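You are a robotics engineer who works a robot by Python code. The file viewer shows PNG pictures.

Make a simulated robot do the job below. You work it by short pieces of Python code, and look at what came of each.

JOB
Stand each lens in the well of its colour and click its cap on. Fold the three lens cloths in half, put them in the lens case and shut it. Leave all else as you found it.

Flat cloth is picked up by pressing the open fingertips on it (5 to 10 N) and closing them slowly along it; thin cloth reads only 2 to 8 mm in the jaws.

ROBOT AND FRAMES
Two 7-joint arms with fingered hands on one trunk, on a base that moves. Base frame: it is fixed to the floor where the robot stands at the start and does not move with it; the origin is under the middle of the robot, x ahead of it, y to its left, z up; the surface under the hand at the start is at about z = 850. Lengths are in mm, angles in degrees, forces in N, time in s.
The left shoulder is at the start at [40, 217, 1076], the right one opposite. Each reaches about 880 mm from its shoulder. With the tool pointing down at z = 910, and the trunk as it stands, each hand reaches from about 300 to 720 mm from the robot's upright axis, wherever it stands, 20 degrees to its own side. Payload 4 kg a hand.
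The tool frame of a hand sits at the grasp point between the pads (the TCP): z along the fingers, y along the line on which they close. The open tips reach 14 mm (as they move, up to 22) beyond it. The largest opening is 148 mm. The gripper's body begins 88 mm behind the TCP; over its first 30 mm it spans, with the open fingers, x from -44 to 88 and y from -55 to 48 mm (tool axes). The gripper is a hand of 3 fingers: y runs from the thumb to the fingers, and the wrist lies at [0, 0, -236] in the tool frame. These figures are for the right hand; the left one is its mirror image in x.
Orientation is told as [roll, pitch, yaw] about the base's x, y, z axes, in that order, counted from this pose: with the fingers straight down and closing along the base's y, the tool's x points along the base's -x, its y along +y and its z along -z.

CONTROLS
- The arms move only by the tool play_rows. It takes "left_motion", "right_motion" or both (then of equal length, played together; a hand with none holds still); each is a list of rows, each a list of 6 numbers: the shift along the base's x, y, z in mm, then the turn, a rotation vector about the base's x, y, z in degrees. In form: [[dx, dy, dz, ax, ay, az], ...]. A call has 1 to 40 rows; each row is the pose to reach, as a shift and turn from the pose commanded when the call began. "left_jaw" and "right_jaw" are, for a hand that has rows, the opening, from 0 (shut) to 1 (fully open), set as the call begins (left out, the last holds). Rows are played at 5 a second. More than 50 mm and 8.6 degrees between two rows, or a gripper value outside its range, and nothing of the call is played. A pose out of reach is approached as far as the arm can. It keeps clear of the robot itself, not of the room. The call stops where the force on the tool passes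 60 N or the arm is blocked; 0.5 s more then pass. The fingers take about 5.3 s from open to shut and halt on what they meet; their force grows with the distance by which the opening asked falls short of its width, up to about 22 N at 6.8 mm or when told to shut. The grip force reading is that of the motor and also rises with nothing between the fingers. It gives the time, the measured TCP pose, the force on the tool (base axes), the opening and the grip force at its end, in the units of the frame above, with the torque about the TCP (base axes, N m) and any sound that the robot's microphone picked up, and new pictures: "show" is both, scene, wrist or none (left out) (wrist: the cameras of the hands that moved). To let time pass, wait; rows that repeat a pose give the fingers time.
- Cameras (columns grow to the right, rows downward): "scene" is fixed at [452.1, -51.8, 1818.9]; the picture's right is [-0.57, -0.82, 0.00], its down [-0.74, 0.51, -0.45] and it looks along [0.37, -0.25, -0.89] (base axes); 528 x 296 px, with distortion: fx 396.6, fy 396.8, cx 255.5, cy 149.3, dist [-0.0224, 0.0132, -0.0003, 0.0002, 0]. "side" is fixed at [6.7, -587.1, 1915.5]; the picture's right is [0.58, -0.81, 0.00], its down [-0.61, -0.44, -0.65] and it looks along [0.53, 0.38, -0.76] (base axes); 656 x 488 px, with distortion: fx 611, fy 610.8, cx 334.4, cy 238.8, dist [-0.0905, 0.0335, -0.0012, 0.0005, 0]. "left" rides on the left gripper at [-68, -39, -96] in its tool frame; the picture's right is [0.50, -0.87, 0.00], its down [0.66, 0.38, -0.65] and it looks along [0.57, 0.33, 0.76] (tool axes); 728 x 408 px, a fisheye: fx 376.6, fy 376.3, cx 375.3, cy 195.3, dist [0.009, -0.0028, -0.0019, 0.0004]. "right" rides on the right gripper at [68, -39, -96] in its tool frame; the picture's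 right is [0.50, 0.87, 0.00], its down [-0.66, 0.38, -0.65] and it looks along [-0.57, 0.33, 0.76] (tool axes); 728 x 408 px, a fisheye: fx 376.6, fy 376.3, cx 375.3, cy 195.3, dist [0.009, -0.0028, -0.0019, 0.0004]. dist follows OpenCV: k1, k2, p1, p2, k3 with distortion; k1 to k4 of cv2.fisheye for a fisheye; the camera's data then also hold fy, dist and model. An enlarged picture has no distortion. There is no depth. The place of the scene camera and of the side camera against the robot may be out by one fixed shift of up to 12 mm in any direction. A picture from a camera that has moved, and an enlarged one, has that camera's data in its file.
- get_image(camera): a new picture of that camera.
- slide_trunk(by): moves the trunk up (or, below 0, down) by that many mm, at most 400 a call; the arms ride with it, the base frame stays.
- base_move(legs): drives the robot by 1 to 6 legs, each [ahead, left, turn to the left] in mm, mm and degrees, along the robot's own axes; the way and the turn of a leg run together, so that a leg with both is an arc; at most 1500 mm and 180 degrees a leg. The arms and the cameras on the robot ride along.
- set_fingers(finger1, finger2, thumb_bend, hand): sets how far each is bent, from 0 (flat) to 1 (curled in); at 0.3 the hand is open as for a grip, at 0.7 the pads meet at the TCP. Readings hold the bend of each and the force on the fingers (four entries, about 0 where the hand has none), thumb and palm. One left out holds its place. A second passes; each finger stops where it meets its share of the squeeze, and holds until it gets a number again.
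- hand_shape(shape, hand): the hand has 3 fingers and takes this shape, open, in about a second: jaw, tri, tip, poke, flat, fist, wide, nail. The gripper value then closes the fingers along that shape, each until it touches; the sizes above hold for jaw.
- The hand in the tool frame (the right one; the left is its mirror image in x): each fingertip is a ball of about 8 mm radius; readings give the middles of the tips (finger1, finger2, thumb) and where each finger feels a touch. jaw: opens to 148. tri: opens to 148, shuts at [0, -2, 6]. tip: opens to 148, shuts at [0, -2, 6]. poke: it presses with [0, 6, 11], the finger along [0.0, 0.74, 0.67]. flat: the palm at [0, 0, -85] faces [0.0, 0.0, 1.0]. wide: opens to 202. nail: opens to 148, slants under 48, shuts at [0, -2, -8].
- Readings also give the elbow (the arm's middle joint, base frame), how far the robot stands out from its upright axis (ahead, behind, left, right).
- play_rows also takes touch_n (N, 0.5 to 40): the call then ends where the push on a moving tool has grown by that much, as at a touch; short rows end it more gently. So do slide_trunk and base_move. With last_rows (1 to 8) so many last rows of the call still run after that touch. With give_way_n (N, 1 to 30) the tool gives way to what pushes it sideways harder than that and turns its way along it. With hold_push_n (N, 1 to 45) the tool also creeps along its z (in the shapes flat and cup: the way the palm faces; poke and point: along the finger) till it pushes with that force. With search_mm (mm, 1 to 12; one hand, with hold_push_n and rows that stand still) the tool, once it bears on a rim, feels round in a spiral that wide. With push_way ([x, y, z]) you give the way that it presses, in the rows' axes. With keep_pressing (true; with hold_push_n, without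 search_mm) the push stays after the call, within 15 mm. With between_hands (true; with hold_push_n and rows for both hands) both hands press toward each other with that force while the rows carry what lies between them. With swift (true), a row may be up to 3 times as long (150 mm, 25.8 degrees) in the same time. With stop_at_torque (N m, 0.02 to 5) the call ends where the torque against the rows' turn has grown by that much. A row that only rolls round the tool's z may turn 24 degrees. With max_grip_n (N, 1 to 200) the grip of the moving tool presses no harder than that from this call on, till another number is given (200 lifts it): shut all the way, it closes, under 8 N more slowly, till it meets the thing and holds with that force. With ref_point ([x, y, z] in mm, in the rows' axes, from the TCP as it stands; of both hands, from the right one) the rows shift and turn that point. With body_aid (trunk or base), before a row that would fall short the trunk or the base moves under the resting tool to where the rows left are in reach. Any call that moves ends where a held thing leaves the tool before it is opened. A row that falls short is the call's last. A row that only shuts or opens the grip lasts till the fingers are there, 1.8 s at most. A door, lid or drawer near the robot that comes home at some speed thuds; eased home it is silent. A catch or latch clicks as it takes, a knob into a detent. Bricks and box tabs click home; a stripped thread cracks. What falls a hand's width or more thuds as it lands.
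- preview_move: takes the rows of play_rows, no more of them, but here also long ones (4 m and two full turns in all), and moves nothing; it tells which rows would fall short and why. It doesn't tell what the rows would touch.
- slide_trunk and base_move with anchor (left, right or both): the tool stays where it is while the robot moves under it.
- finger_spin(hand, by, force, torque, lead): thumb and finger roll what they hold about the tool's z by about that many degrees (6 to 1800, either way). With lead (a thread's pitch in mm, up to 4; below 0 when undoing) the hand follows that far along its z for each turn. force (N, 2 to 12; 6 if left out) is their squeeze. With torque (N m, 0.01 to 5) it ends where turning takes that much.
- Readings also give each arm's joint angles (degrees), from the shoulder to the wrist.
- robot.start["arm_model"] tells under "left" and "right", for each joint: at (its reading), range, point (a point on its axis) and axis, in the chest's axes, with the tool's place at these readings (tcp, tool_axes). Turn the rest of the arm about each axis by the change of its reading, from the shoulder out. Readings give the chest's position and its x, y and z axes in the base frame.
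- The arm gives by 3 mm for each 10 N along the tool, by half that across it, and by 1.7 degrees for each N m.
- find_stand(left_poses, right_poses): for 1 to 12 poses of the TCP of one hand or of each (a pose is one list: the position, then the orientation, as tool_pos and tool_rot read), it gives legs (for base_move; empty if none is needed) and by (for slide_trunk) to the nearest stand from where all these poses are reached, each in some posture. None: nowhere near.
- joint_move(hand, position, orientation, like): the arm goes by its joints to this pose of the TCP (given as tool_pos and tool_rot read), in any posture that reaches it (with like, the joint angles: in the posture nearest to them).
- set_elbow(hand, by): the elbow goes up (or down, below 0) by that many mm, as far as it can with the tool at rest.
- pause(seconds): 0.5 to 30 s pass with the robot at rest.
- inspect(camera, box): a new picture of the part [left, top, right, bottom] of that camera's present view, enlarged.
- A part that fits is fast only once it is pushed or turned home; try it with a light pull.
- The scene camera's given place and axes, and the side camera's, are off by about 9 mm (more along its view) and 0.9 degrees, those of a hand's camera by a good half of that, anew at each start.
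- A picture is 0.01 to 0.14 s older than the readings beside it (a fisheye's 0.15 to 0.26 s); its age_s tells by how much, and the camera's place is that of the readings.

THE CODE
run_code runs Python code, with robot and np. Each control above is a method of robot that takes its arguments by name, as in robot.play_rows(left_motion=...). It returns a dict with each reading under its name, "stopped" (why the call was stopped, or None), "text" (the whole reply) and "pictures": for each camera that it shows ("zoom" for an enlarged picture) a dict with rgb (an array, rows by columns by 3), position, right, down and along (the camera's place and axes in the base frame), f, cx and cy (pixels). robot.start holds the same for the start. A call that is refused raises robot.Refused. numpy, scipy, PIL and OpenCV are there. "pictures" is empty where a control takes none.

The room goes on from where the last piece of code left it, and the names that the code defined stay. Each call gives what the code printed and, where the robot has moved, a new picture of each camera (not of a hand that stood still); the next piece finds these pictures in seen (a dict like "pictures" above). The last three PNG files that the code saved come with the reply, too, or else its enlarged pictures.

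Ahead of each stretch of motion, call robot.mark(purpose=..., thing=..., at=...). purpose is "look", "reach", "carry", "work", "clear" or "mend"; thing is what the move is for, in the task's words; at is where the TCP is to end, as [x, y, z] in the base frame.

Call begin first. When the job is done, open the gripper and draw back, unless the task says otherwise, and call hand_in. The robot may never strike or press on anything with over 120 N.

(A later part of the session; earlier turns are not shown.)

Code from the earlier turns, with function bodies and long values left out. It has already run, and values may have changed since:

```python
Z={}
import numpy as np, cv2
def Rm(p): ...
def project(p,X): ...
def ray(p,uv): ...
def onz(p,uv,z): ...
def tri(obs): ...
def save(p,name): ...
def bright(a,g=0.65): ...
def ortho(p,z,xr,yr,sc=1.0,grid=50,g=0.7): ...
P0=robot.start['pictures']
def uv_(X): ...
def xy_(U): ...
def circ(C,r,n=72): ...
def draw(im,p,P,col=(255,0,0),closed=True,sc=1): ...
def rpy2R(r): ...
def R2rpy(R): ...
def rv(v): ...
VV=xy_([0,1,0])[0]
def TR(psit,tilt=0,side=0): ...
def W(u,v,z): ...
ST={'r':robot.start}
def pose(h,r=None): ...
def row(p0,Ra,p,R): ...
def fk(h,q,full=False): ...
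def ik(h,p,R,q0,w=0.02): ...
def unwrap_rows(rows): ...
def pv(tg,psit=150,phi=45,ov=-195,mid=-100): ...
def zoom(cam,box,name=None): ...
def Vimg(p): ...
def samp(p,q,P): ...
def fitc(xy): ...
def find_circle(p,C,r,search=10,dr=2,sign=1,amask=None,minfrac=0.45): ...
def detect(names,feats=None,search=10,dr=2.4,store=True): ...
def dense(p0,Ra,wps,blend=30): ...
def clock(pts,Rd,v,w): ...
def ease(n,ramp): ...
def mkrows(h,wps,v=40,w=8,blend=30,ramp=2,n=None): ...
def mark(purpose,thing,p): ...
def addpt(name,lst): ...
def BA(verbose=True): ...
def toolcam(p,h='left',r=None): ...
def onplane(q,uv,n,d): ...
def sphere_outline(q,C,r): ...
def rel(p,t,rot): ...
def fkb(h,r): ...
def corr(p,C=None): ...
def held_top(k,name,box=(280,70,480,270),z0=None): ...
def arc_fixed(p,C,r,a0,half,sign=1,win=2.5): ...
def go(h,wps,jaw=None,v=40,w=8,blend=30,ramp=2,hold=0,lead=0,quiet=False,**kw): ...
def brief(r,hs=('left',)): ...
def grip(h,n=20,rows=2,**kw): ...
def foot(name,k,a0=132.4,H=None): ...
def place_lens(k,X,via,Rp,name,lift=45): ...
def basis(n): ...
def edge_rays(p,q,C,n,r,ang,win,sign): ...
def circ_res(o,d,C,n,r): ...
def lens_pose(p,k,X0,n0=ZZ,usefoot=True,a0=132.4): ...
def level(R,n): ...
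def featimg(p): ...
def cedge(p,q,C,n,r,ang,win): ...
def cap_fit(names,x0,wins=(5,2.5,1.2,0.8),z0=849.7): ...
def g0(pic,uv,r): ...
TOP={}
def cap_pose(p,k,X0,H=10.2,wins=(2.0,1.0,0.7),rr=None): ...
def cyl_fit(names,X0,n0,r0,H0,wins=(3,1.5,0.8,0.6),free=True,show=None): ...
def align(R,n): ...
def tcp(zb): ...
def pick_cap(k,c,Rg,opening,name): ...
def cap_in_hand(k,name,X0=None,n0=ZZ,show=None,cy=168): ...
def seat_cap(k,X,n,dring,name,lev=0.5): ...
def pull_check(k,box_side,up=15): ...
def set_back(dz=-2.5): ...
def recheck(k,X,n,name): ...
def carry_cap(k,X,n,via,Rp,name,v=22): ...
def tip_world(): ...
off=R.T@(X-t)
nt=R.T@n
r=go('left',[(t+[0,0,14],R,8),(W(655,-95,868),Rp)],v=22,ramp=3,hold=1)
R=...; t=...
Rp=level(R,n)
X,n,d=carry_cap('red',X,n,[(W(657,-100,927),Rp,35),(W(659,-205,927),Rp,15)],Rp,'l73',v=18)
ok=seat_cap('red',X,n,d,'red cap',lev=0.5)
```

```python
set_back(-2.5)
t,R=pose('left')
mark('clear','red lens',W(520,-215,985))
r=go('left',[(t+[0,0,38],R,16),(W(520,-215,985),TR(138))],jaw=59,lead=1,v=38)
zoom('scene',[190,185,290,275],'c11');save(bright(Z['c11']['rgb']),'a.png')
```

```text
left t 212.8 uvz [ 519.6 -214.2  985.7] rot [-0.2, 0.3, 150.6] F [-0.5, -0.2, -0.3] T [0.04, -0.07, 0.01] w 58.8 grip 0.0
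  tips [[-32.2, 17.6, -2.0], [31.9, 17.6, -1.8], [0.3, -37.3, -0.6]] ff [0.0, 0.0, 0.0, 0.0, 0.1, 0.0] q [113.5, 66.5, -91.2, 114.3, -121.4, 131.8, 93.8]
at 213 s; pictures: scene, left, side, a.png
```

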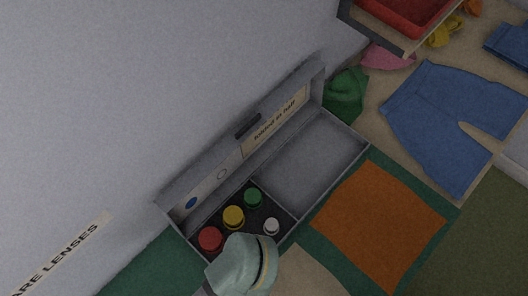

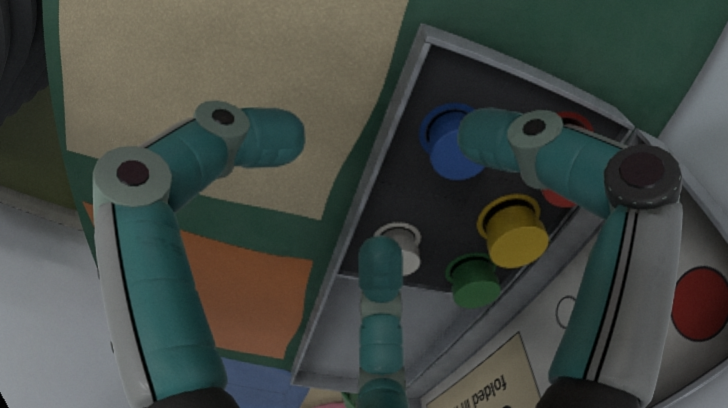

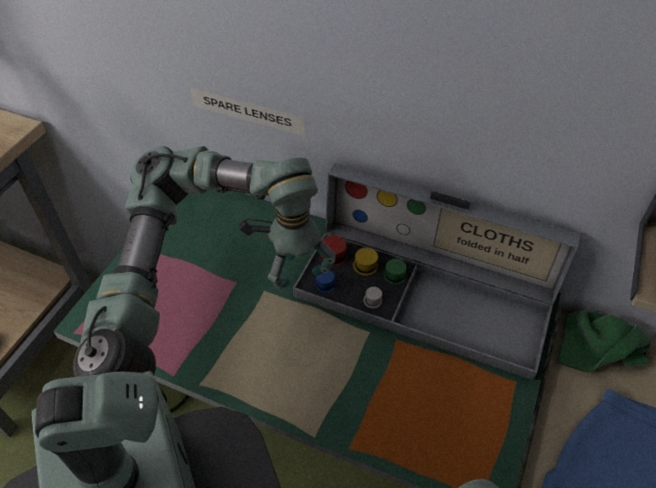

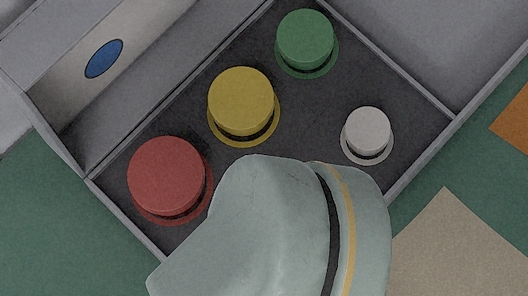

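```python
def orthoT(ps,z,ur,vr,sc=2.0,grid=50,g=0.7,lines=()):
    us=np.arange(ur[1],ur[0],-1/sc);vs=np.arange(vr[1],vr[0],-1/sc);Vg,Ug=np.meshgrid(vs,us)
    P=xy_(np.c_[Ug.ravel(),Vg.ravel(),np.full(Ug.size,z)]);im=np.zeros(Ug.shape+(3,),np.uint8)
    for p in (ps if isinstance(ps,list) else [ps]):
        q=corr(p);uv=project(q,P).reshape(Ug.shape+(2,)).astype(np.float32);H,Wd=p['rgb'].shape[:2]
        ok=(uv[...,0]>0)&(uv[...,0]<Wd-1)&(uv[...,1]>0)&(uv[...,1]<H-1)&(((P-q['position'])@q['along']).reshape(Ug.shape)>0)
        a=bright(cv2.remap(np.asarray(p['rgb']).astype(np.uint8),uv[...,0],uv[...,1],cv2.INTER_CUBIC),g);im[ok]=a[ok]
    raw=im.copy();ov=im.copy()
    if grid:
        for x in np.arange(np.ceil(ur[0]/grid)*grid,ur[1],grid):
            r_=int(round((ur[1]-x)*sc));cv2.line(ov,(0,r_),(im.shape[1],r_),(255,255,255),1)
            for o in (im,ov): cv2.putText(o,str(int(x)),(2,r_-2),0,0.45,(255,255,0),1)
        for y in np.arange(np.ceil(vr[0]/grid)*grid,vr[1],grid):
            c_=int(round((vr[1]-y)*sc));cv2.line(ov,(c_,0),(c_,im.shape[0]),(255,255,255),1)
            for o in (im,ov): cv2.putText(o,str(int(y)),(c_+2,12),0,0.45,(255,255,0),1)
        im=cv2.addWeighted(im,0.78,ov,0.22,0)
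    return im
a=dict(P0['side'],cam='side');b=zoom('side',[190,280,380,445],'s32');c_=zoom('side',[340,330,530,488],'s33')
save(orthoT([a,Z['s6'],b,c_],850.5,(240,760),(-740,250),1.4),'a.png')
save(orthoT([zoom('scene',[240,95,380,225],'c12')],881,(520,740),(-730,-380),3,grid=20),'b.png')
def emul(h,stand,tg):
    "preview from the present posture of poses as they would lie for the stand (u,v,phi)"
    x,y,hd=ST['r']['robot x, y, heading'];o1=np.array([x,y,0]);o2=W(stand[0],stand[1],0);Rh=rv([0,0,hd-(12.4-stand[2])]);p0,Ra=pose(h)
    rows=unwrap_rows([row(p0,Ra,o1+Rh@(p-o2),Rh@R) for p,R in tg]);return rows
def both(stand,L,Rr): print(stand,robot.preview_move(left_motion=emul('left',stand,L),right_motion=emul('right',stand,Rr))['text'].split('\n')[0:3:1])
def pair(u,v,z,tilt=0,half=90): return (W(u,v+half,z),TR(180,tilt)),(W(u,v-half,z),TR(0,tilt))
for st in [(-15,-195,0),(-15,-195,-12),(0,-120,0)]:
    ps=[pair(402,70,960),pair(402,70,865),pair(402,70,1000)];both(st,[p[0] for p in ps],[p[1] for p in ps])
for st in [(0,-480,0)]:
    ps=[pair(402,-243,865),pair(402,-243,1000),pair(405,-555,865),pair(540,-555,970,5),pair(640,-555,915,12),pair(682,-555,872,12),pair(640,-555,960,12)];both(st,[p[0] for p in ps],[p[1] for p in ps])
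```

```text
(-15, -195, 0) ['every row is in reach', 'left fingertips at the last pose, as now bent (base frame): [[533.0, -109.0, 1002.0], [587.0, -143.0, 1002.0], [589.0, -80.0, 1001.0]]', 'right fingertips at the last pose, as now bent (base frame): [[434.0, -191.0, 995.0], [555.0, -266.0, 995.0], [430.0, -333.0, 995.0]]']
(-15, -195, -12) ['every row is in reach', 'left fingertips at the last pose, as now bent (base frame): [[540.0, -216.0, 1002.0], [586.0, -261.0, 1002.0], [601.0, -199.0, 1001.0]]', 'right fingertips at the last pose, as now bent (base frame): [[426.0, -276.0, 995.0], [529.0, -374.0, 995.0], [392.0, -414.0, 995.0]]']
(0, -120, 0) ['every row is in reach', 'left fingertips at the last pose, as now bent (base frame): [[481.0, -165.0, 1002.0], [535.0, -199.0, 1002.0], [537.0, -136.0, 1001.0]]', 'right fingertips at the last pose, as now bent (base frame): [[382.0, -247.0, 995.0], [503.0, -322.0, 995.0], [378.0, -389.0, 995.0]]']
(0, -480, 0) ['every row is in reach', 'left fingertips at the last pose, as now bent (base frame): [[544.0, -516.0, 955.0], [597.0, -549.0, 968.0], [600.0, -486.0, 961.0]]', 'right fingertips at the last pose, as now bent (base frame): [[448.0, -599.0, 940.0], [566.0, -672.0, 970.0], [442.0, -741.0, 955.0]]']
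at 213 s; pictures: scene, side, a.png, b.png
```

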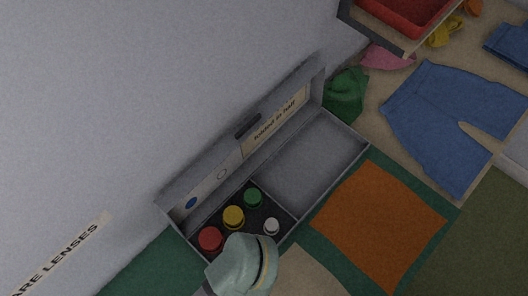

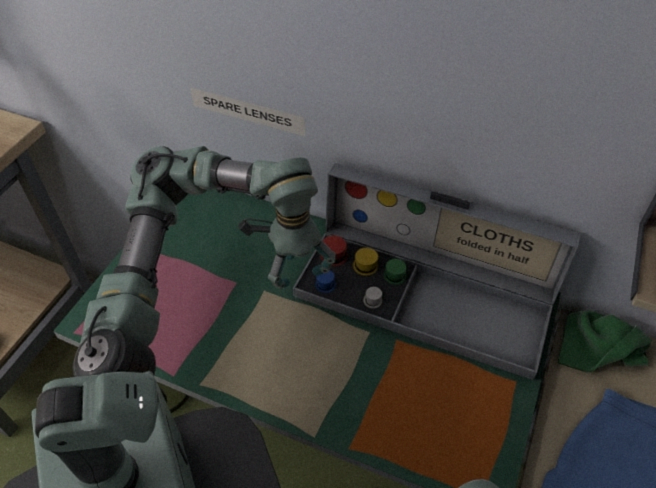

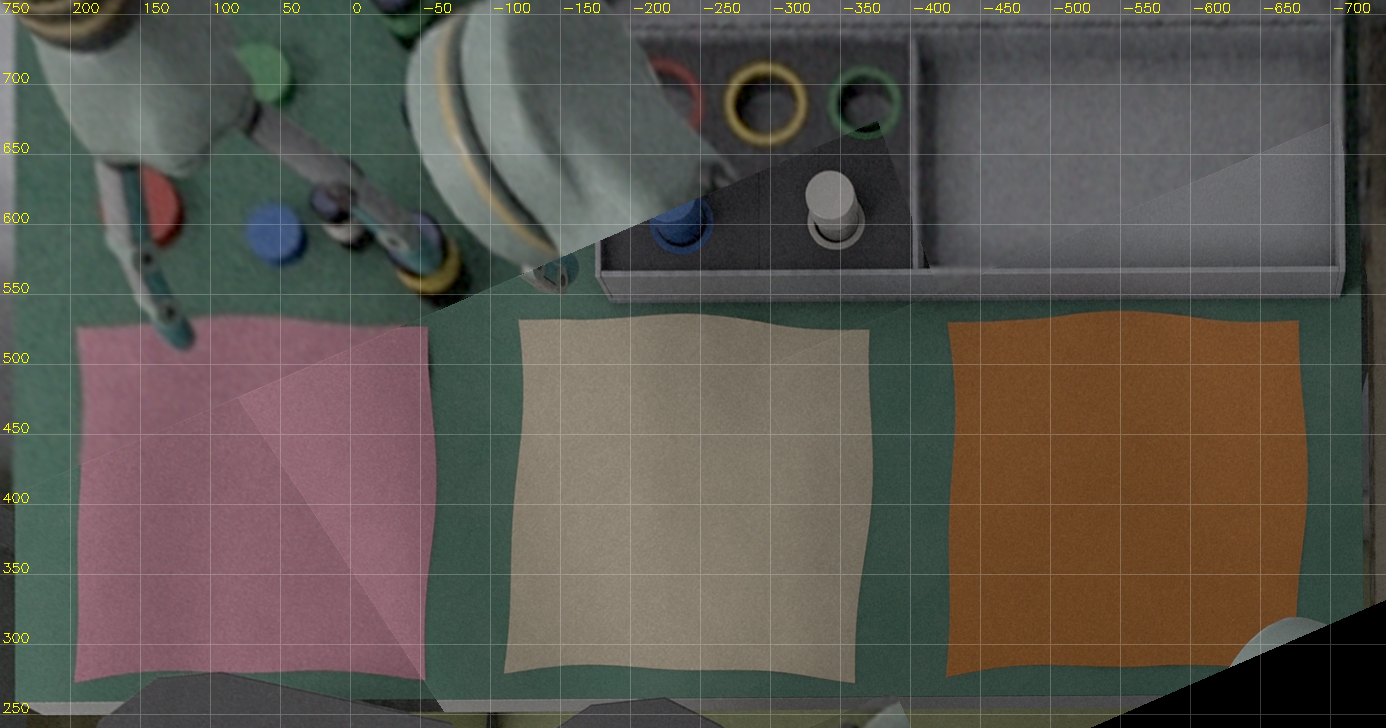

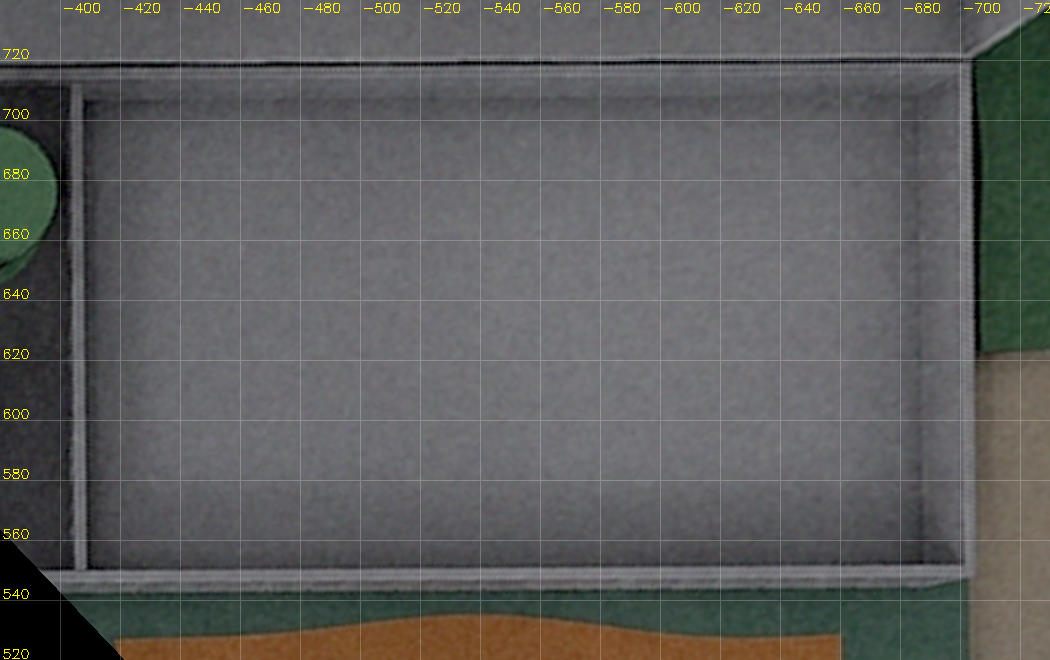

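```python
mark('reach','pink cloth',W(404,157,866))
r=robot.hand_shape(shape='jaw',hand='left');ST['r']=r
r=robot.base_move(legs=[[0,0,44.3]]);ST['r']=r;brief(r,('left','right'));print(r['robot x, y, heading'],uv_(np.array(r['robot x, y, heading'])))
```

```text
left t 216.2 uvz [375.8 172.5 985.5] rot [-0.1, 0.2, -164.0] F [-0.4, -0.1, -0.2] T [0.0, -0.06, 0.01] w 146.2 grip 0.0
  tips [[-70.7, 41.0, 6.9], [71.0, 41.0, 5.8], [0.0, -81.9, 6.2]] ff [0.0, 0.0, 0.0, 0.0, 0.0, 0.0] q [113.5, 66.5, -91.2, 114.2, -121.3, 131.7, 93.7] 
right t 216.2 uvz [ 356.4 -451.6 1112. ] rot [0.0, 0.2, 13.8] F [-0.1, 0.8, -0.3] T [-0.14, -0.04, 0.03] w 147.9 grip 0.2
  tips [[70.8, 41.0, 6.7], [-71.4, 41.9, 5.7], [-0.3, -81.9, 6.4]] ff [0.1, 0.0, 0.0, 0.0, 0.1, 0.1] q [134.0, 52.4, -94.8, 110.2, -106.1, 138.2, 100.1] 
[27.2, -188.0, 13.7] [[ -13.80475554 -189.45518923   13.7       ]]
at 216 s; pictures: scene, right, left, side
```

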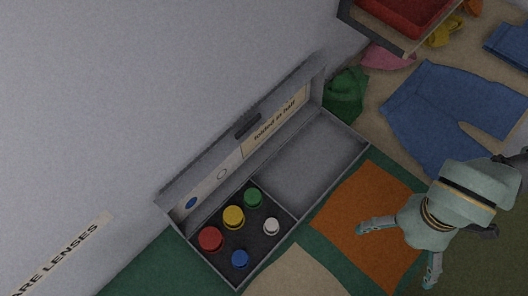

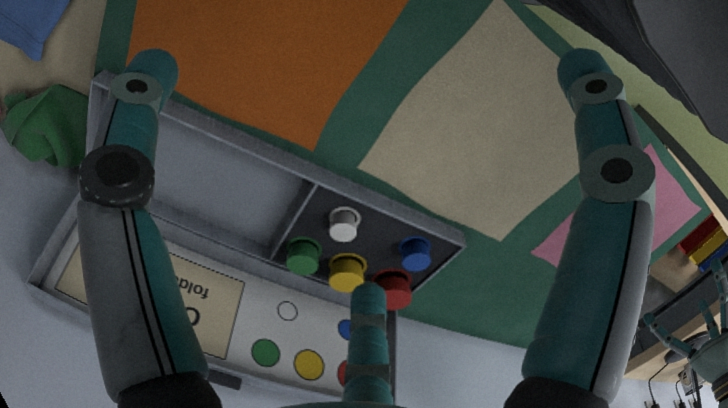

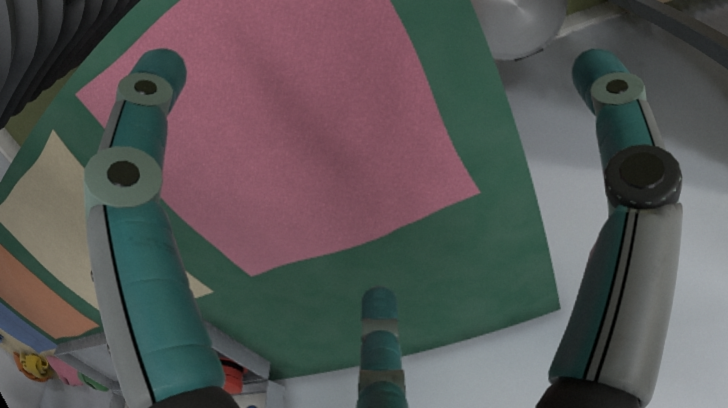

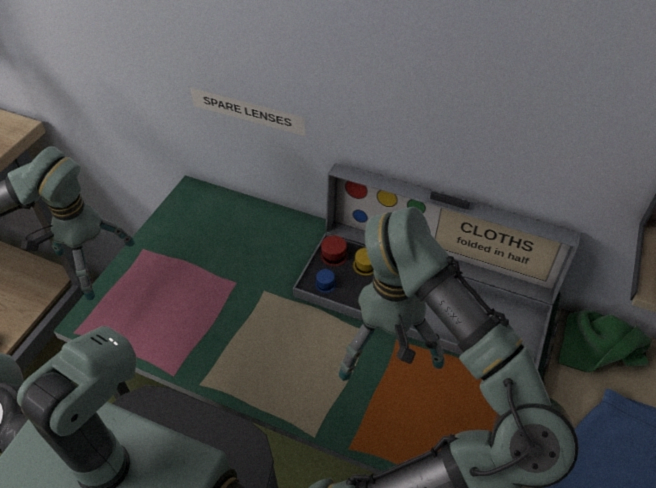

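```python
def nrows(h,wps,v,w,blend,ramp): return len(mkrows(h,wps,v,w,blend,ramp))
def go2(L,Rr,jaw=None,v=40,w=8,blend=30,ramp=2,hold=0,lead=0,nmin=1,**kw):
    n=max(nrows('left',L,v,w,blend,ramp),nrows('right',Rr,v,w,blend,ramp),nmin);a={}
    for h,wp in (('left',L),('right',Rr)):
        rows=mkrows(h,wp,v,w,blend,ramp,n=n);a[h+'_motion']=[[0.]*6]*lead+rows+[rows[-1]]*hold
        if jaw is not None: a[h+'_jaw']=float(np.clip(jaw/148.,0,1))
    r=robot.play_rows(**a,**kw);ST['r']=r;brief(r,('left','right'));return r
def full(cam):
    p=robot.get_image(camera=cam)['pictures'][cam];p['cam']=cam;return p
save(np.hstack([orthoT(full('left'),850.5,(250,560),(-100,250),2),orthoT(zoom('side',[65,235,250,385],'s34'),850.5,(250,560),(-100,250),2)]),'a.png')
RL,RR=TR(180),TR(0)
pL=W(403.5,195,0);pR=W(403,-61,0)
mark('reach','pink cloth',pL+[0,0,866])
r=go2([(pL+[0,0,925],RL,25),(pL+[0,0,874],RL)],[(W(395,-130,950),RR,60),(pR+[0,0,915],RR,20),(pR+[0,0,874],RR)],jaw=44,v=36,nmin=19)
```

```text
left t 221.2 uvz [403.8 194.6 873.5] rot [-0.3, 0.1, -167.4] F [-0.6, -0.2, 0.3] T [0.01, -0.11, 0.01] w 43.4 grip 0.1
  tips [[-25.5, 14.7, 5.8], [25.7, 14.6, 6.0], [0.1, -30.0, 6.1]] ff [0.0, 0.0, 0.0, 0.0, 0.0, 0.1] q [97.1, 68.5, -92.2, 112.4, -124.0, 114.0, 95.3] 
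right t 221.2 uvz [402.2 -61.7 874.9] rot [0.0, -0.1, 12.2] F [0.5, 0.4, -0.2] T [-0.08, 0.08, 0.02] w 43.2 grip 0.1
  tips [[25.9, 15.2, 6.0], [-25.8, 14.8, 6.1], [0.0, -29.9, 5.8]] ff [0.0, 0.0, 0.0, 0.0, 0.0, 0.0] q [96.7, -4.2, -91.3, 89.3, -117.7, 107.0, 150.9]
at 221 s; pictures: scene, right, left, side, a.png
```

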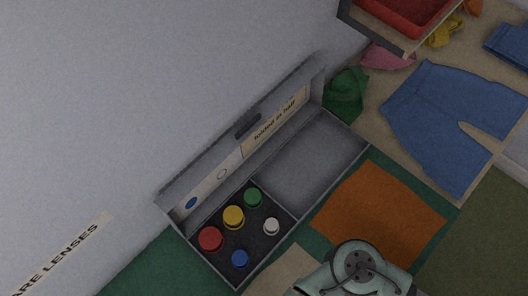

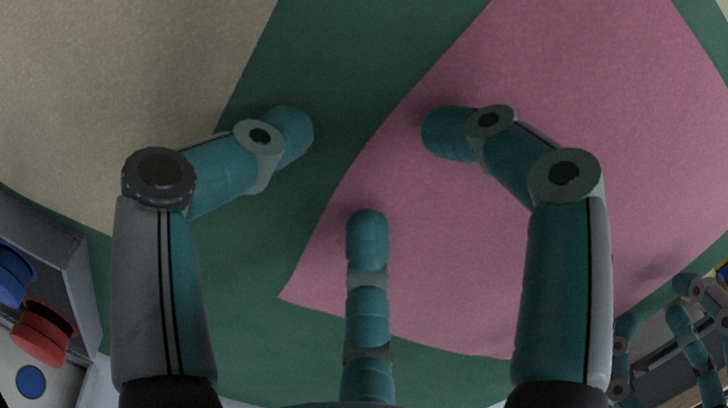

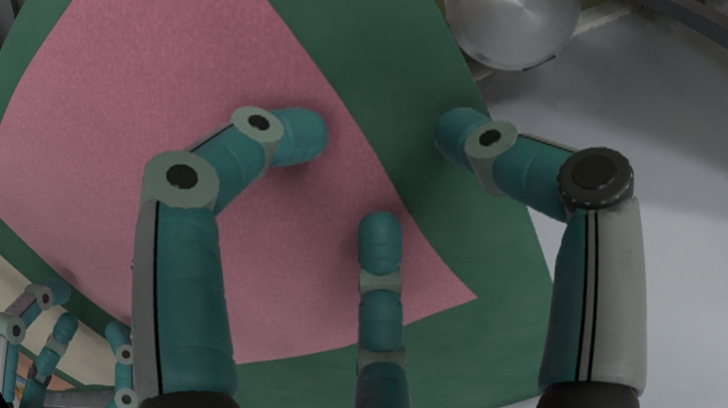

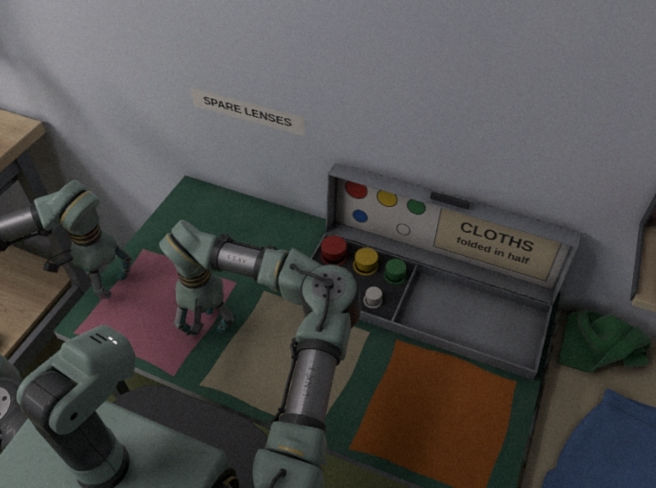

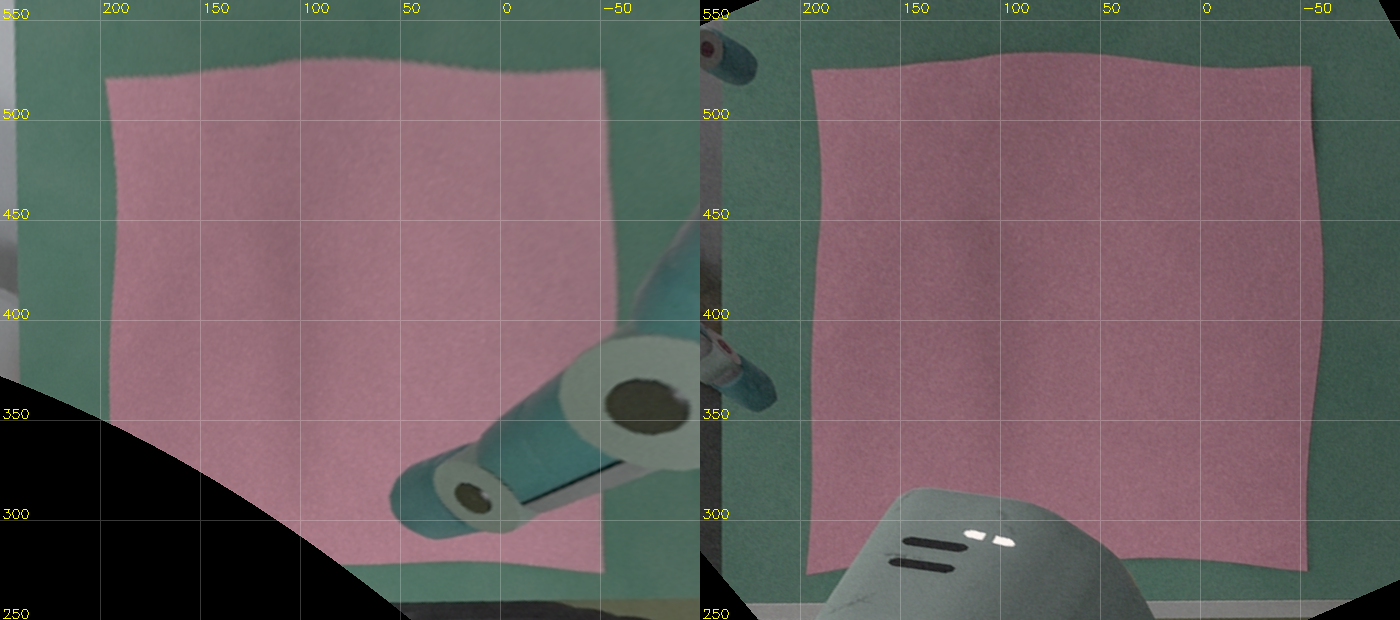

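```python
def pinch(pL,pR,push=7,inward=12,grip=20):
    r=go2([(np.r_[pL[:2],864],RL)],[(np.r_[pR[:2],864],RR)],v=4,ramp=1,touch_n=5)
    s=np.r_[0,np.linspace(0,1,8),1,1]
    r=robot.play_rows(left_motion=[[0.]*6]*3,right_motion=[[0.]*6]*3,hold_push_n=push);ST['r']=r;brief(r,('left','right'))
    r=robot.play_rows(left_motion=[list(-VV*inward*a)+[0,0,0] for a in s[1:]],right_motion=[list(VV*inward*a)+[0,0,0] for a in s[1:]],left_jaw=0.0,right_jaw=0.0,max_grip_n=grip,hold_push_n=push);ST['r']=r;brief(r,('left','right'))
    return r
mark('work','pink cloth',W(401.5,183,865))
r=pinch(W(401.5,194.5,0),W(401.5,-61,0))
save(np.hstack([bright(zoom('left',[250,50,510,270])['rgb']),bright(zoom('right',[240,50,500,270])['rgb'])]),'a.png')
save(bright(zoom('side',[55,235,255,385])['rgb']),'b.png')
```

```text
STOPPED stopped in row 4 (right hand): the force on the tool changed by as much as was asked; the commanded pose now lies on the row's line, as far along as the tool got
left t 223.0 uvz [402.2 194.3 865.8] rot [0.6, 0.0, -167.9] F [0.5, -0.1, 1.9] T [-0.01, -0.02, 0.01] w 44.2 grip 0.0
  tips [[-25.8, 15.0, 6.3], [25.7, 14.6, 6.0], [0.1, -30.0, 6.1]] ff [0.0, 0.1, 0.0, 0.1, 0.0, 0.1] q [95.7, 69.0, -91.8, 112.5, -123.3, 112.2, 95.2] 
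right t 223.0 uvz [401.6 -60.4 866.1] rot [0.0, -0.1, 12.7] F [0.2, 0.3, 1.8] T [-0.09, 0.05, 0.02] w 43.6 grip 0.1
  tips [[25.9, 15.2, 6.0], [-25.8, 14.8, 6.1], [0.0, -29.9, 5.8]] ff [0.0, 0.0, 0.0, 0.0, 0.0, 0.1] q [95.8, -4.4, -91.9, 89.2, -118.2, 106.3, 150.8] 
left t 224.1 uvz [401.8 194.6 865.7] rot [0.4, 0.1, -167.9] F [1.1, -0.9, 6.4] T [-0.08, -0.03, 0.04] w 44.2 grip 0.1
  tips [[-25.8, 15.0, 6.3], [25.7, 14.6, 6.0], [0.1, -30.0, 6.1]] ff [0.0, 0.1, 0.1, 0.0, 0.0, 0.0] q [95.6, 69.1, -91.9, 112.5, -123.5, 112.2, 95.2] 
right t 224.1 uvz [401.5 -60.6 865.7] rot [0.2, -0.2, 12.7] F [0.5, 0.0, 7.6] T [0.01, 0.19, 0.02] w 44.1 grip 0.1
  tips [[25.9, 15.2, 6.0], [-25.8, 14.8, 6.1], [0.0, -29.9, 5.8]] ff [0.1, 0.0, 0.1, 0.0, 0.0, 0.0] q [95.7, -4.4, -91.9, 89.2, -118.3, 106.1, 150.9] 
   left_mean force : [0.93, -0.25, 4.64]
   right_mean force : [0.61, 0.38, 4.87]
left t 229.3 uvz [400.8 183.7 866.7] rot [0.2, -0.3, -167.8] F [-3.0, 1.1, 5.2] T [0.03, 0.06, -0.01] w 0.0 grip 19.9
  tips [[-9.4, 0.0, 7.4], [6.6, 5.6, 0.8], [0.2, 0.7, 6.2]] ff [0.0, 0.1, 0.0, 0.0, 0.1, 0.1] q [95.5, 67.7, -91.6, 113.5, -123.6, 113.0, 97.1] 
right t 229.3 uvz [400.6 -48.6 859.6] rot [-0.1, -0.1, 12.7] F [0.4, -0.3, 0.3] T [0.05, 0.07, 0.02] w 0.0 grip 15.2
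  tips [[0.9, 3.1, -1.0], [1.0, -9.7, -5.2], [0.3, 22.4, -11.8]] ff [0.0, 0.1, 0.0, 0.0, 0.1, 0.0] q [95.1, -6.4, -92.3, 87.0, -118.5, 105.8, 150.8] 
   left_mean force : [-3.24, 1.34, 5.66]
   right_mean force : [0.83, -0.85, 1.45]
at 229 s; pictures: scene, right, left, side, a.png, b.png
```

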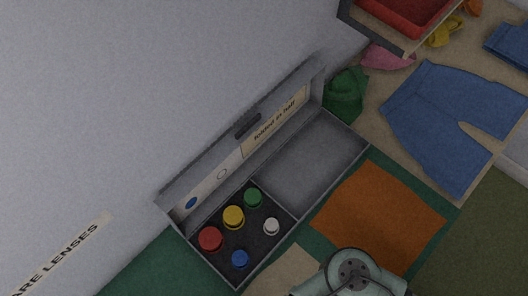

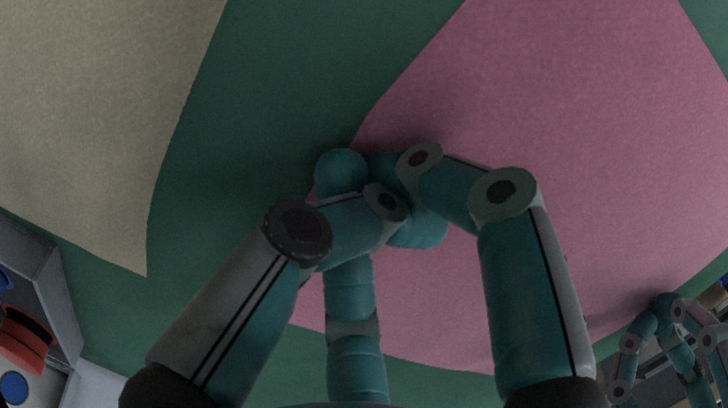

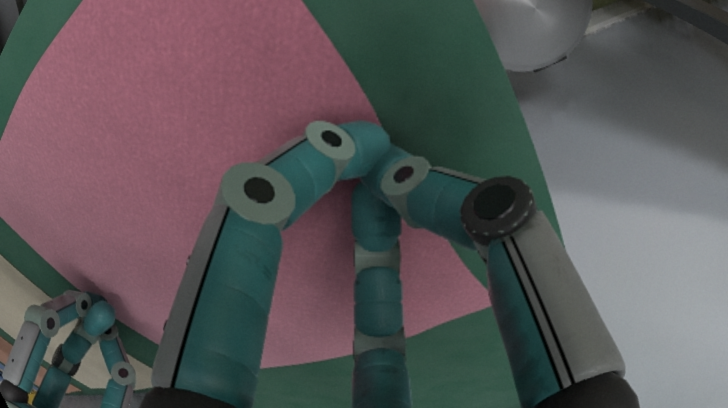

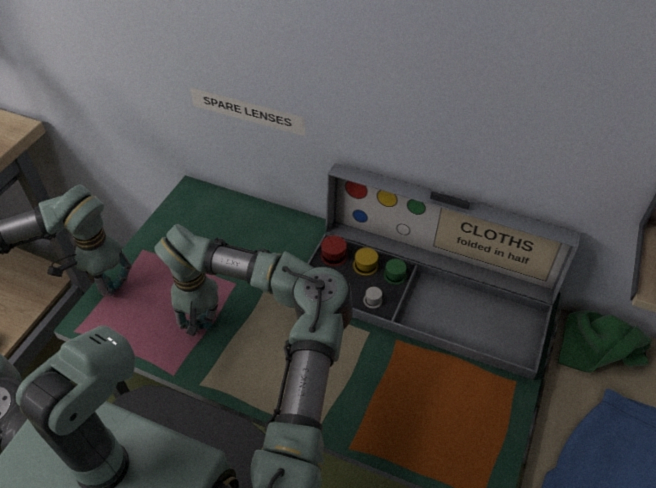

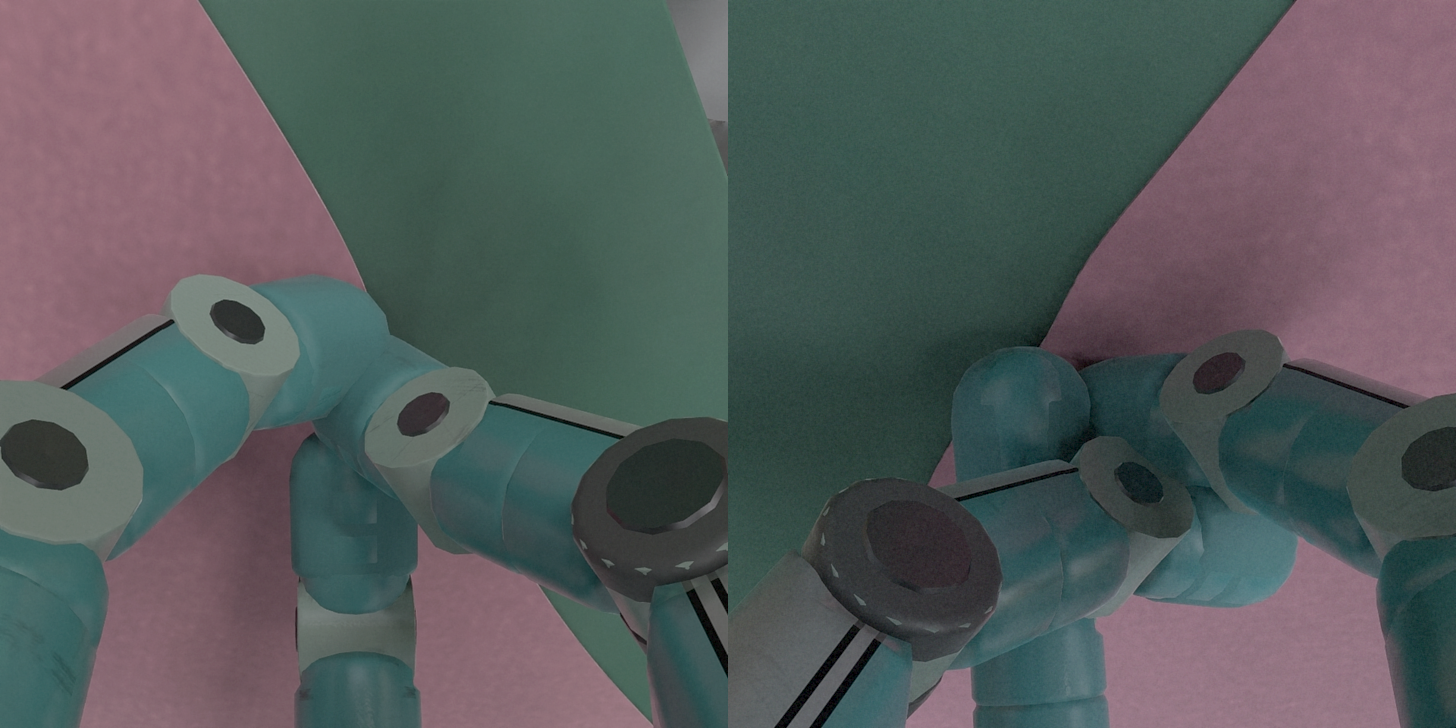

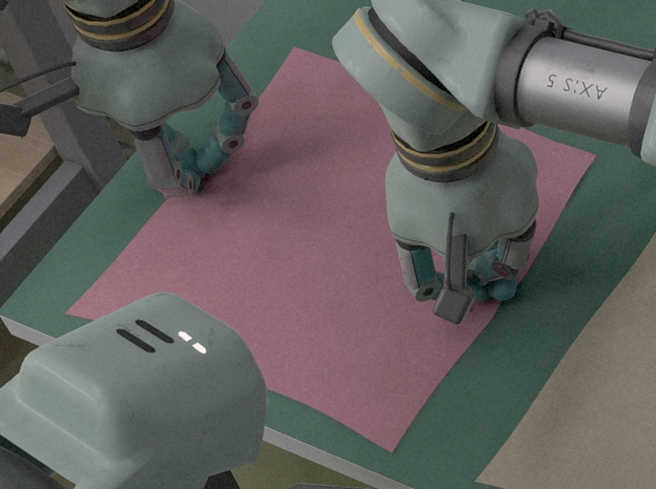

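```python
mark('mend','pink cloth',W(401.5,183,885))
r=robot.play_rows(left_motion=[[0,0,z,0,0,0] for z in (8,16,22,22,22)],right_motion=[[0,0,z,0,0,0] for z in (8,17,26,26,26)]);ST['r']=r;brief(r,('left','right'))
save(np.hstack([bright(zoom('left',[250,50,510,270])['rgb']),bright(zoom('right',[240,50,500,270])['rgb'])]),'a.png')
save(bright(zoom('side',[55,235,255,385])['rgb']),'b.png')
```

```text
left t 230.9 uvz [401.4 183.5 886.5] rot [0.3, -0.2, -167.9] F [-0.5, -0.6, -0.6] T [0.09, -0.09, 0.0] w 3.4 grip 0.0
  tips [[-9.7, 1.6, 7.1], [13.8, 8.8, 3.8], [0.0, -3.0, 5.3]] ff [0.0, 0.0, 0.0, 0.1, 0.0, 0.0] q [98.1, 67.6, -91.0, 113.3, -123.3, 116.1, 95.5] 
right t 230.9 uvz [401.1 -48.5 885.2] rot [-0.1, -0.1, 12.6] F [0.7, 0.8, -0.6] T [-0.15, 0.12, 0.0] w 0.0 grip 3.1
  tips [[13.3, 2.8, 3.1], [-12.1, 0.2, 4.4], [-0.2, 5.8, 0.4]] ff [0.0, 0.0, 0.0, 0.0, 0.0, 0.0] q [97.9, -6.4, -90.9, 86.5, -116.7, 107.6, 149.5] 
   left_mean force : [-0.51, -0.65, -0.49]
   right_mean force : [0.77, 0.85, -0.59]
at 231 s; pictures: scene, right, left, side, a.png, b.png
```

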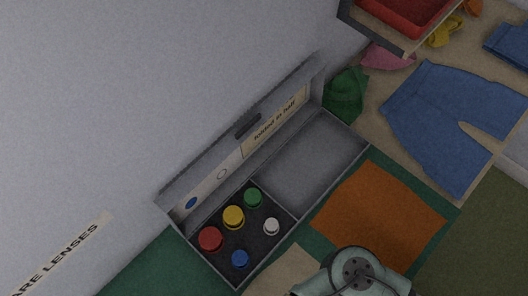

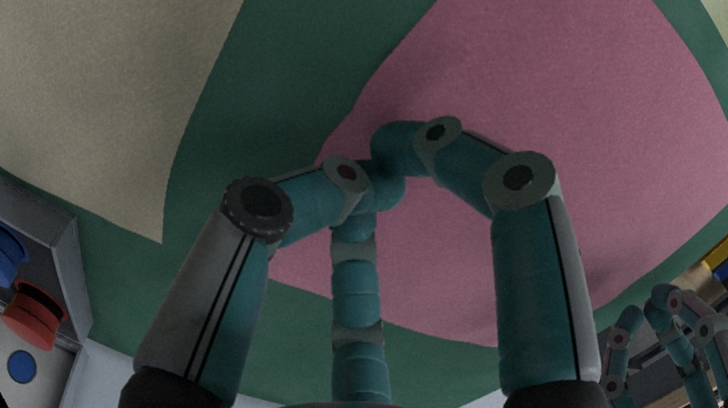

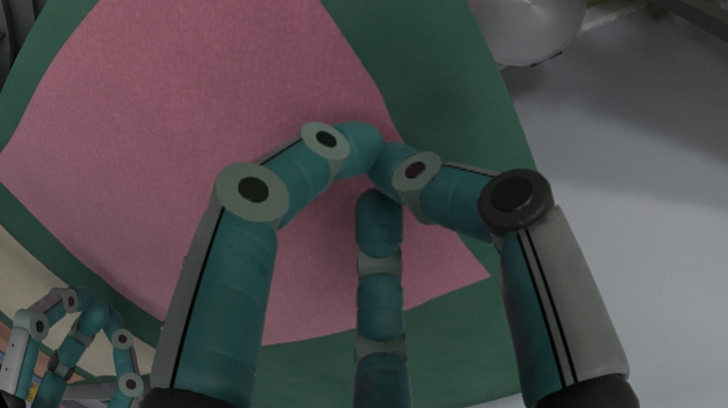

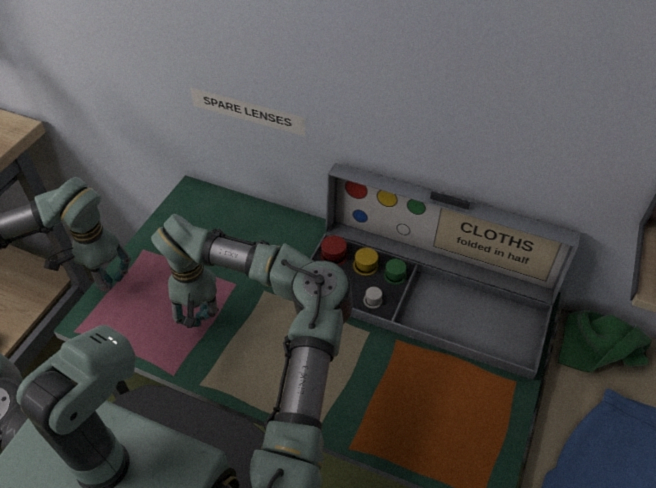

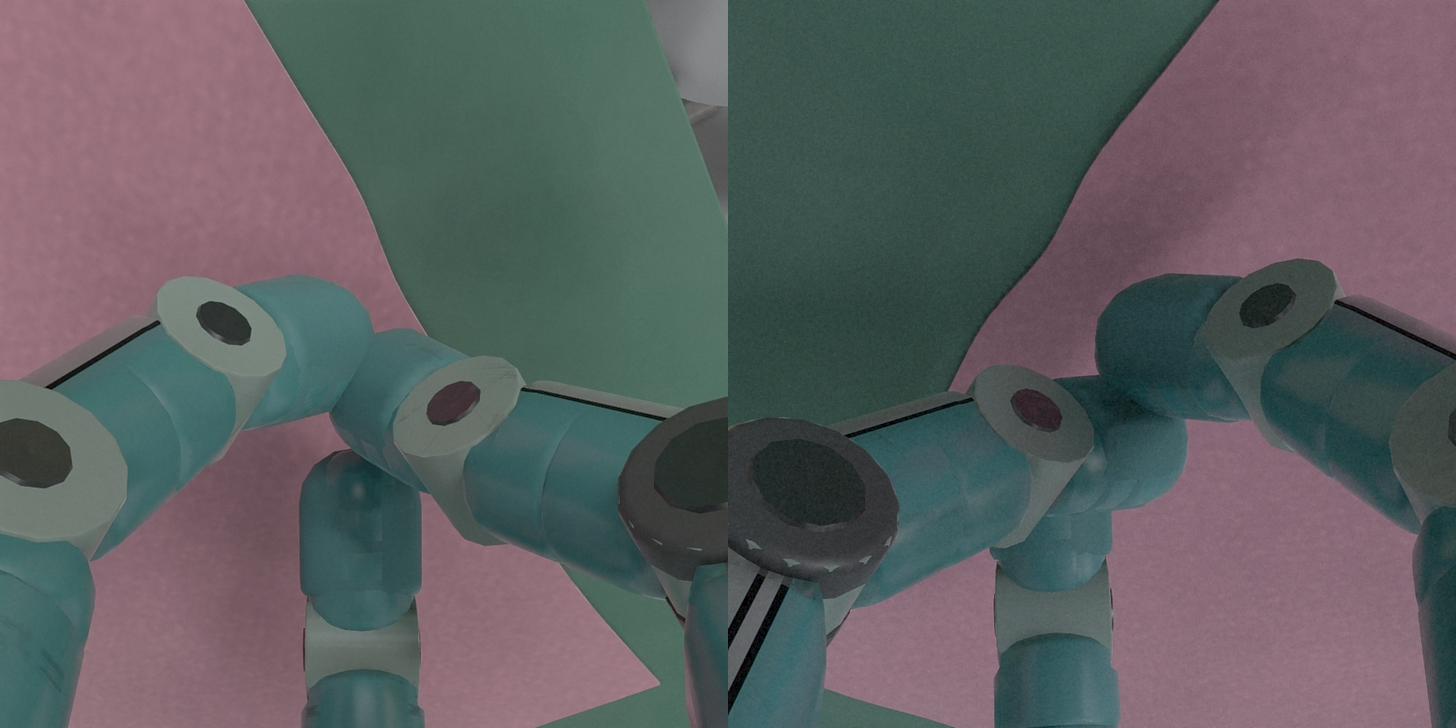

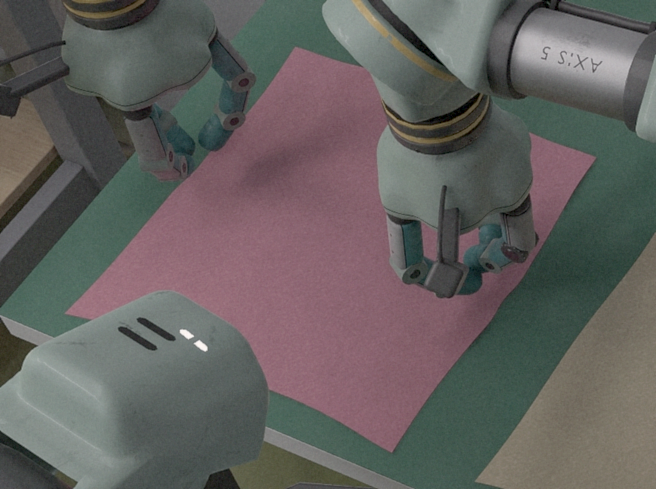

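```python
pL=W(401.5,194-15+26.5,0);pR=W(401.5,-60+12+53,0)
r=go2([(np.r_[pL[:2],880],RL)],[(np.r_[pR[:2],880],RR)],jaw=90,v=8,nmin=16)
r=go2([(np.r_[pL[:2],863],RL)],[(np.r_[pR[:2],863],RR)],v=4,ramp=1,touch_n=5)
r=robot.play_rows(left_motion=[[0.]*6]*3,right_motion=[[0.]*6]*3,hold_push_n=9);ST['r']=r;brief(r,('left','right'))
s=np.r_[np.linspace(0.2,1,5),1]
r=robot.play_rows(left_motion=[list(-VV*7.5*a)+[0,0,0] for a in s],right_motion=[[0.]*6 for a in s],left_jaw=60/148.,right_jaw=60/148.,hold_push_n=9);ST['r']=r;brief(r,('left','right'))
save(np.hstack([bright(zoom('left',[220,30,540,290])['rgb']),bright(zoom('right',[210,30,530,290])['rgb'])]),'a.png')
save(bright(zoom('side',[55,235,255,385])['rgb']),'b.png')
```

```text
left t 235.7 uvz [401.7 205.1 880.2] rot [0.0, 0.2, -167.3] F [0.0, -0.5, -0.5] T [0.06, 0.0, 0.01] w 90.5 grip 0.1
  tips [[-45.8, 27.0, 5.6], [46.2, 26.3, 5.7], [-0.2, -52.4, 6.1]] ff [0.1, 0.1, 0.0, 0.1, 0.1, 0.1] q [97.7, 69.7, -91.6, 111.7, -124.1, 115.3, 92.7] 
right t 235.7 uvz [401.7   4.9 880.1] rot [-0.1, -0.1, 12.7] F [0.2, -0.3, -0.1] T [0.05, 0.03, 0.0] w 89.7 grip 0.0
  tips [[45.9, 25.5, 5.9], [-45.4, 26.0, 6.2], [0.2, -51.3, 6.8]] ff [0.0, 0.0, 0.0, 0.0, 0.0, 0.0] q [97.8, -15.2, -91.8, 74.4, -116.2, 107.1, 146.3] 
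STOPPED stopped in row 6 (left hand): the force on the tool changed by as much as was asked; the commanded pose now lies on the row's line, as far along as the tool got
left t 237.7 uvz [401.6 205.  865.8] rot [0.2, 0.1, -167.8] F [-0.7, -0.1, 2.0] T [-0.16, -0.12, 0.04] w 90.1 grip 0.1
  tips [[-45.8, 27.0, 5.6], [46.2, 26.3, 5.7], [-0.2, -52.4, 6.1]] ff [0.0, 0.1, 0.1, 0.0, 0.1, 0.0] q [95.4, 69.9, -91.5, 111.7, -124.1, 112.9, 93.3] 
right t 237.7 uvz [401.3   5.  865.8] rot [0.4, 0.0, 12.1] F [0.1, 0.3, 1.3] T [-0.02, 0.01, 0.0] w 90.1 grip 0.0
  tips [[45.9, 25.5, 5.9], [-45.4, 26.0, 6.2], [-0.8, -53.6, 6.0]] ff [0.2, 0.1, 0.1, 0.1, 0.0, 0.1] q [96.0, -15.0, -92.3, 74.9, -117.1, 105.7, 147.8] 
left t 238.6 uvz [401.5 204.8 865.5] rot [0.4, 0.2, -167.8] F [-0.5, -0.4, 7.7] T [-0.18, -0.09, 0.04] w 89.8 grip 0.0
  tips [[-45.8, 27.0, 5.6], [46.2, 26.3, 5.7], [-0.2, -52.4, 6.1]] ff [0.0, 0.1, 0.0, 0.0, 0.0, 0.2] q [95.2, 69.9, -91.4, 111.5, -123.9, 112.5, 93.2] 
right t 238.6 uvz [401.1   5.3 865.4] rot [0.5, 0.0, 12.2] F [0.8, 0.0, 9.3] T [-0.09, 0.1, 0.05] w 89.8 grip 0.1
  tips [[45.9, 25.5, 5.9], [-45.4, 26.0, 6.2], [-0.8, -53.6, 6.0]] ff [0.0, 0.0, 0.1, 0.0, 0.0, 0.0] q [95.8, -15.1, -92.3, 74.6, -117.1, 105.6, 147.6] 
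   left_mean force : [-0.27, -0.48, 5.28]
   right_mean force : [0.64, 0.17, 5.68]
STOPPED stopped in row 5 (right hand): the held thing left the tool; the commanded pose is now the measured one
left t 240.0 uvz [400.1 200.1 865.7] rot [0.6, -0.2, -167.8] F [-1.5, 0.1, 4.8] T [-0.02, -0.16, -0.01] w 58.8 grip 0.1
  tips [[-33.2, 19.1, 5.4], [31.4, 17.3, 5.9], [0.0, -37.8, 5.2]] ff [0.0, 0.0, 0.0, 0.0, 0.1, 0.0] q [95.1, 69.5, -91.2, 112.0, -123.7, 112.9, 94.0] 
right t 240.0 uvz [400.4   5.3 865.1] rot [0.4, 0.1, 12.2] F [0.1, 1.6, 7.0] T [-0.09, 0.09, -0.01] w 83.5 grip 0.1
  tips [[29.2, 18.1, 5.5], [-29.2, 17.5, 4.5], [-0.1, -33.9, 4.4]] ff [0.0, 0.0, 0.1, 0.0, 0.0, 0.1] q [95.8, -15.0, -92.3, 74.9, -117.1, 105.7, 147.8]
at 240 s; pictures: scene, right, left, side, a.png, b.png
```

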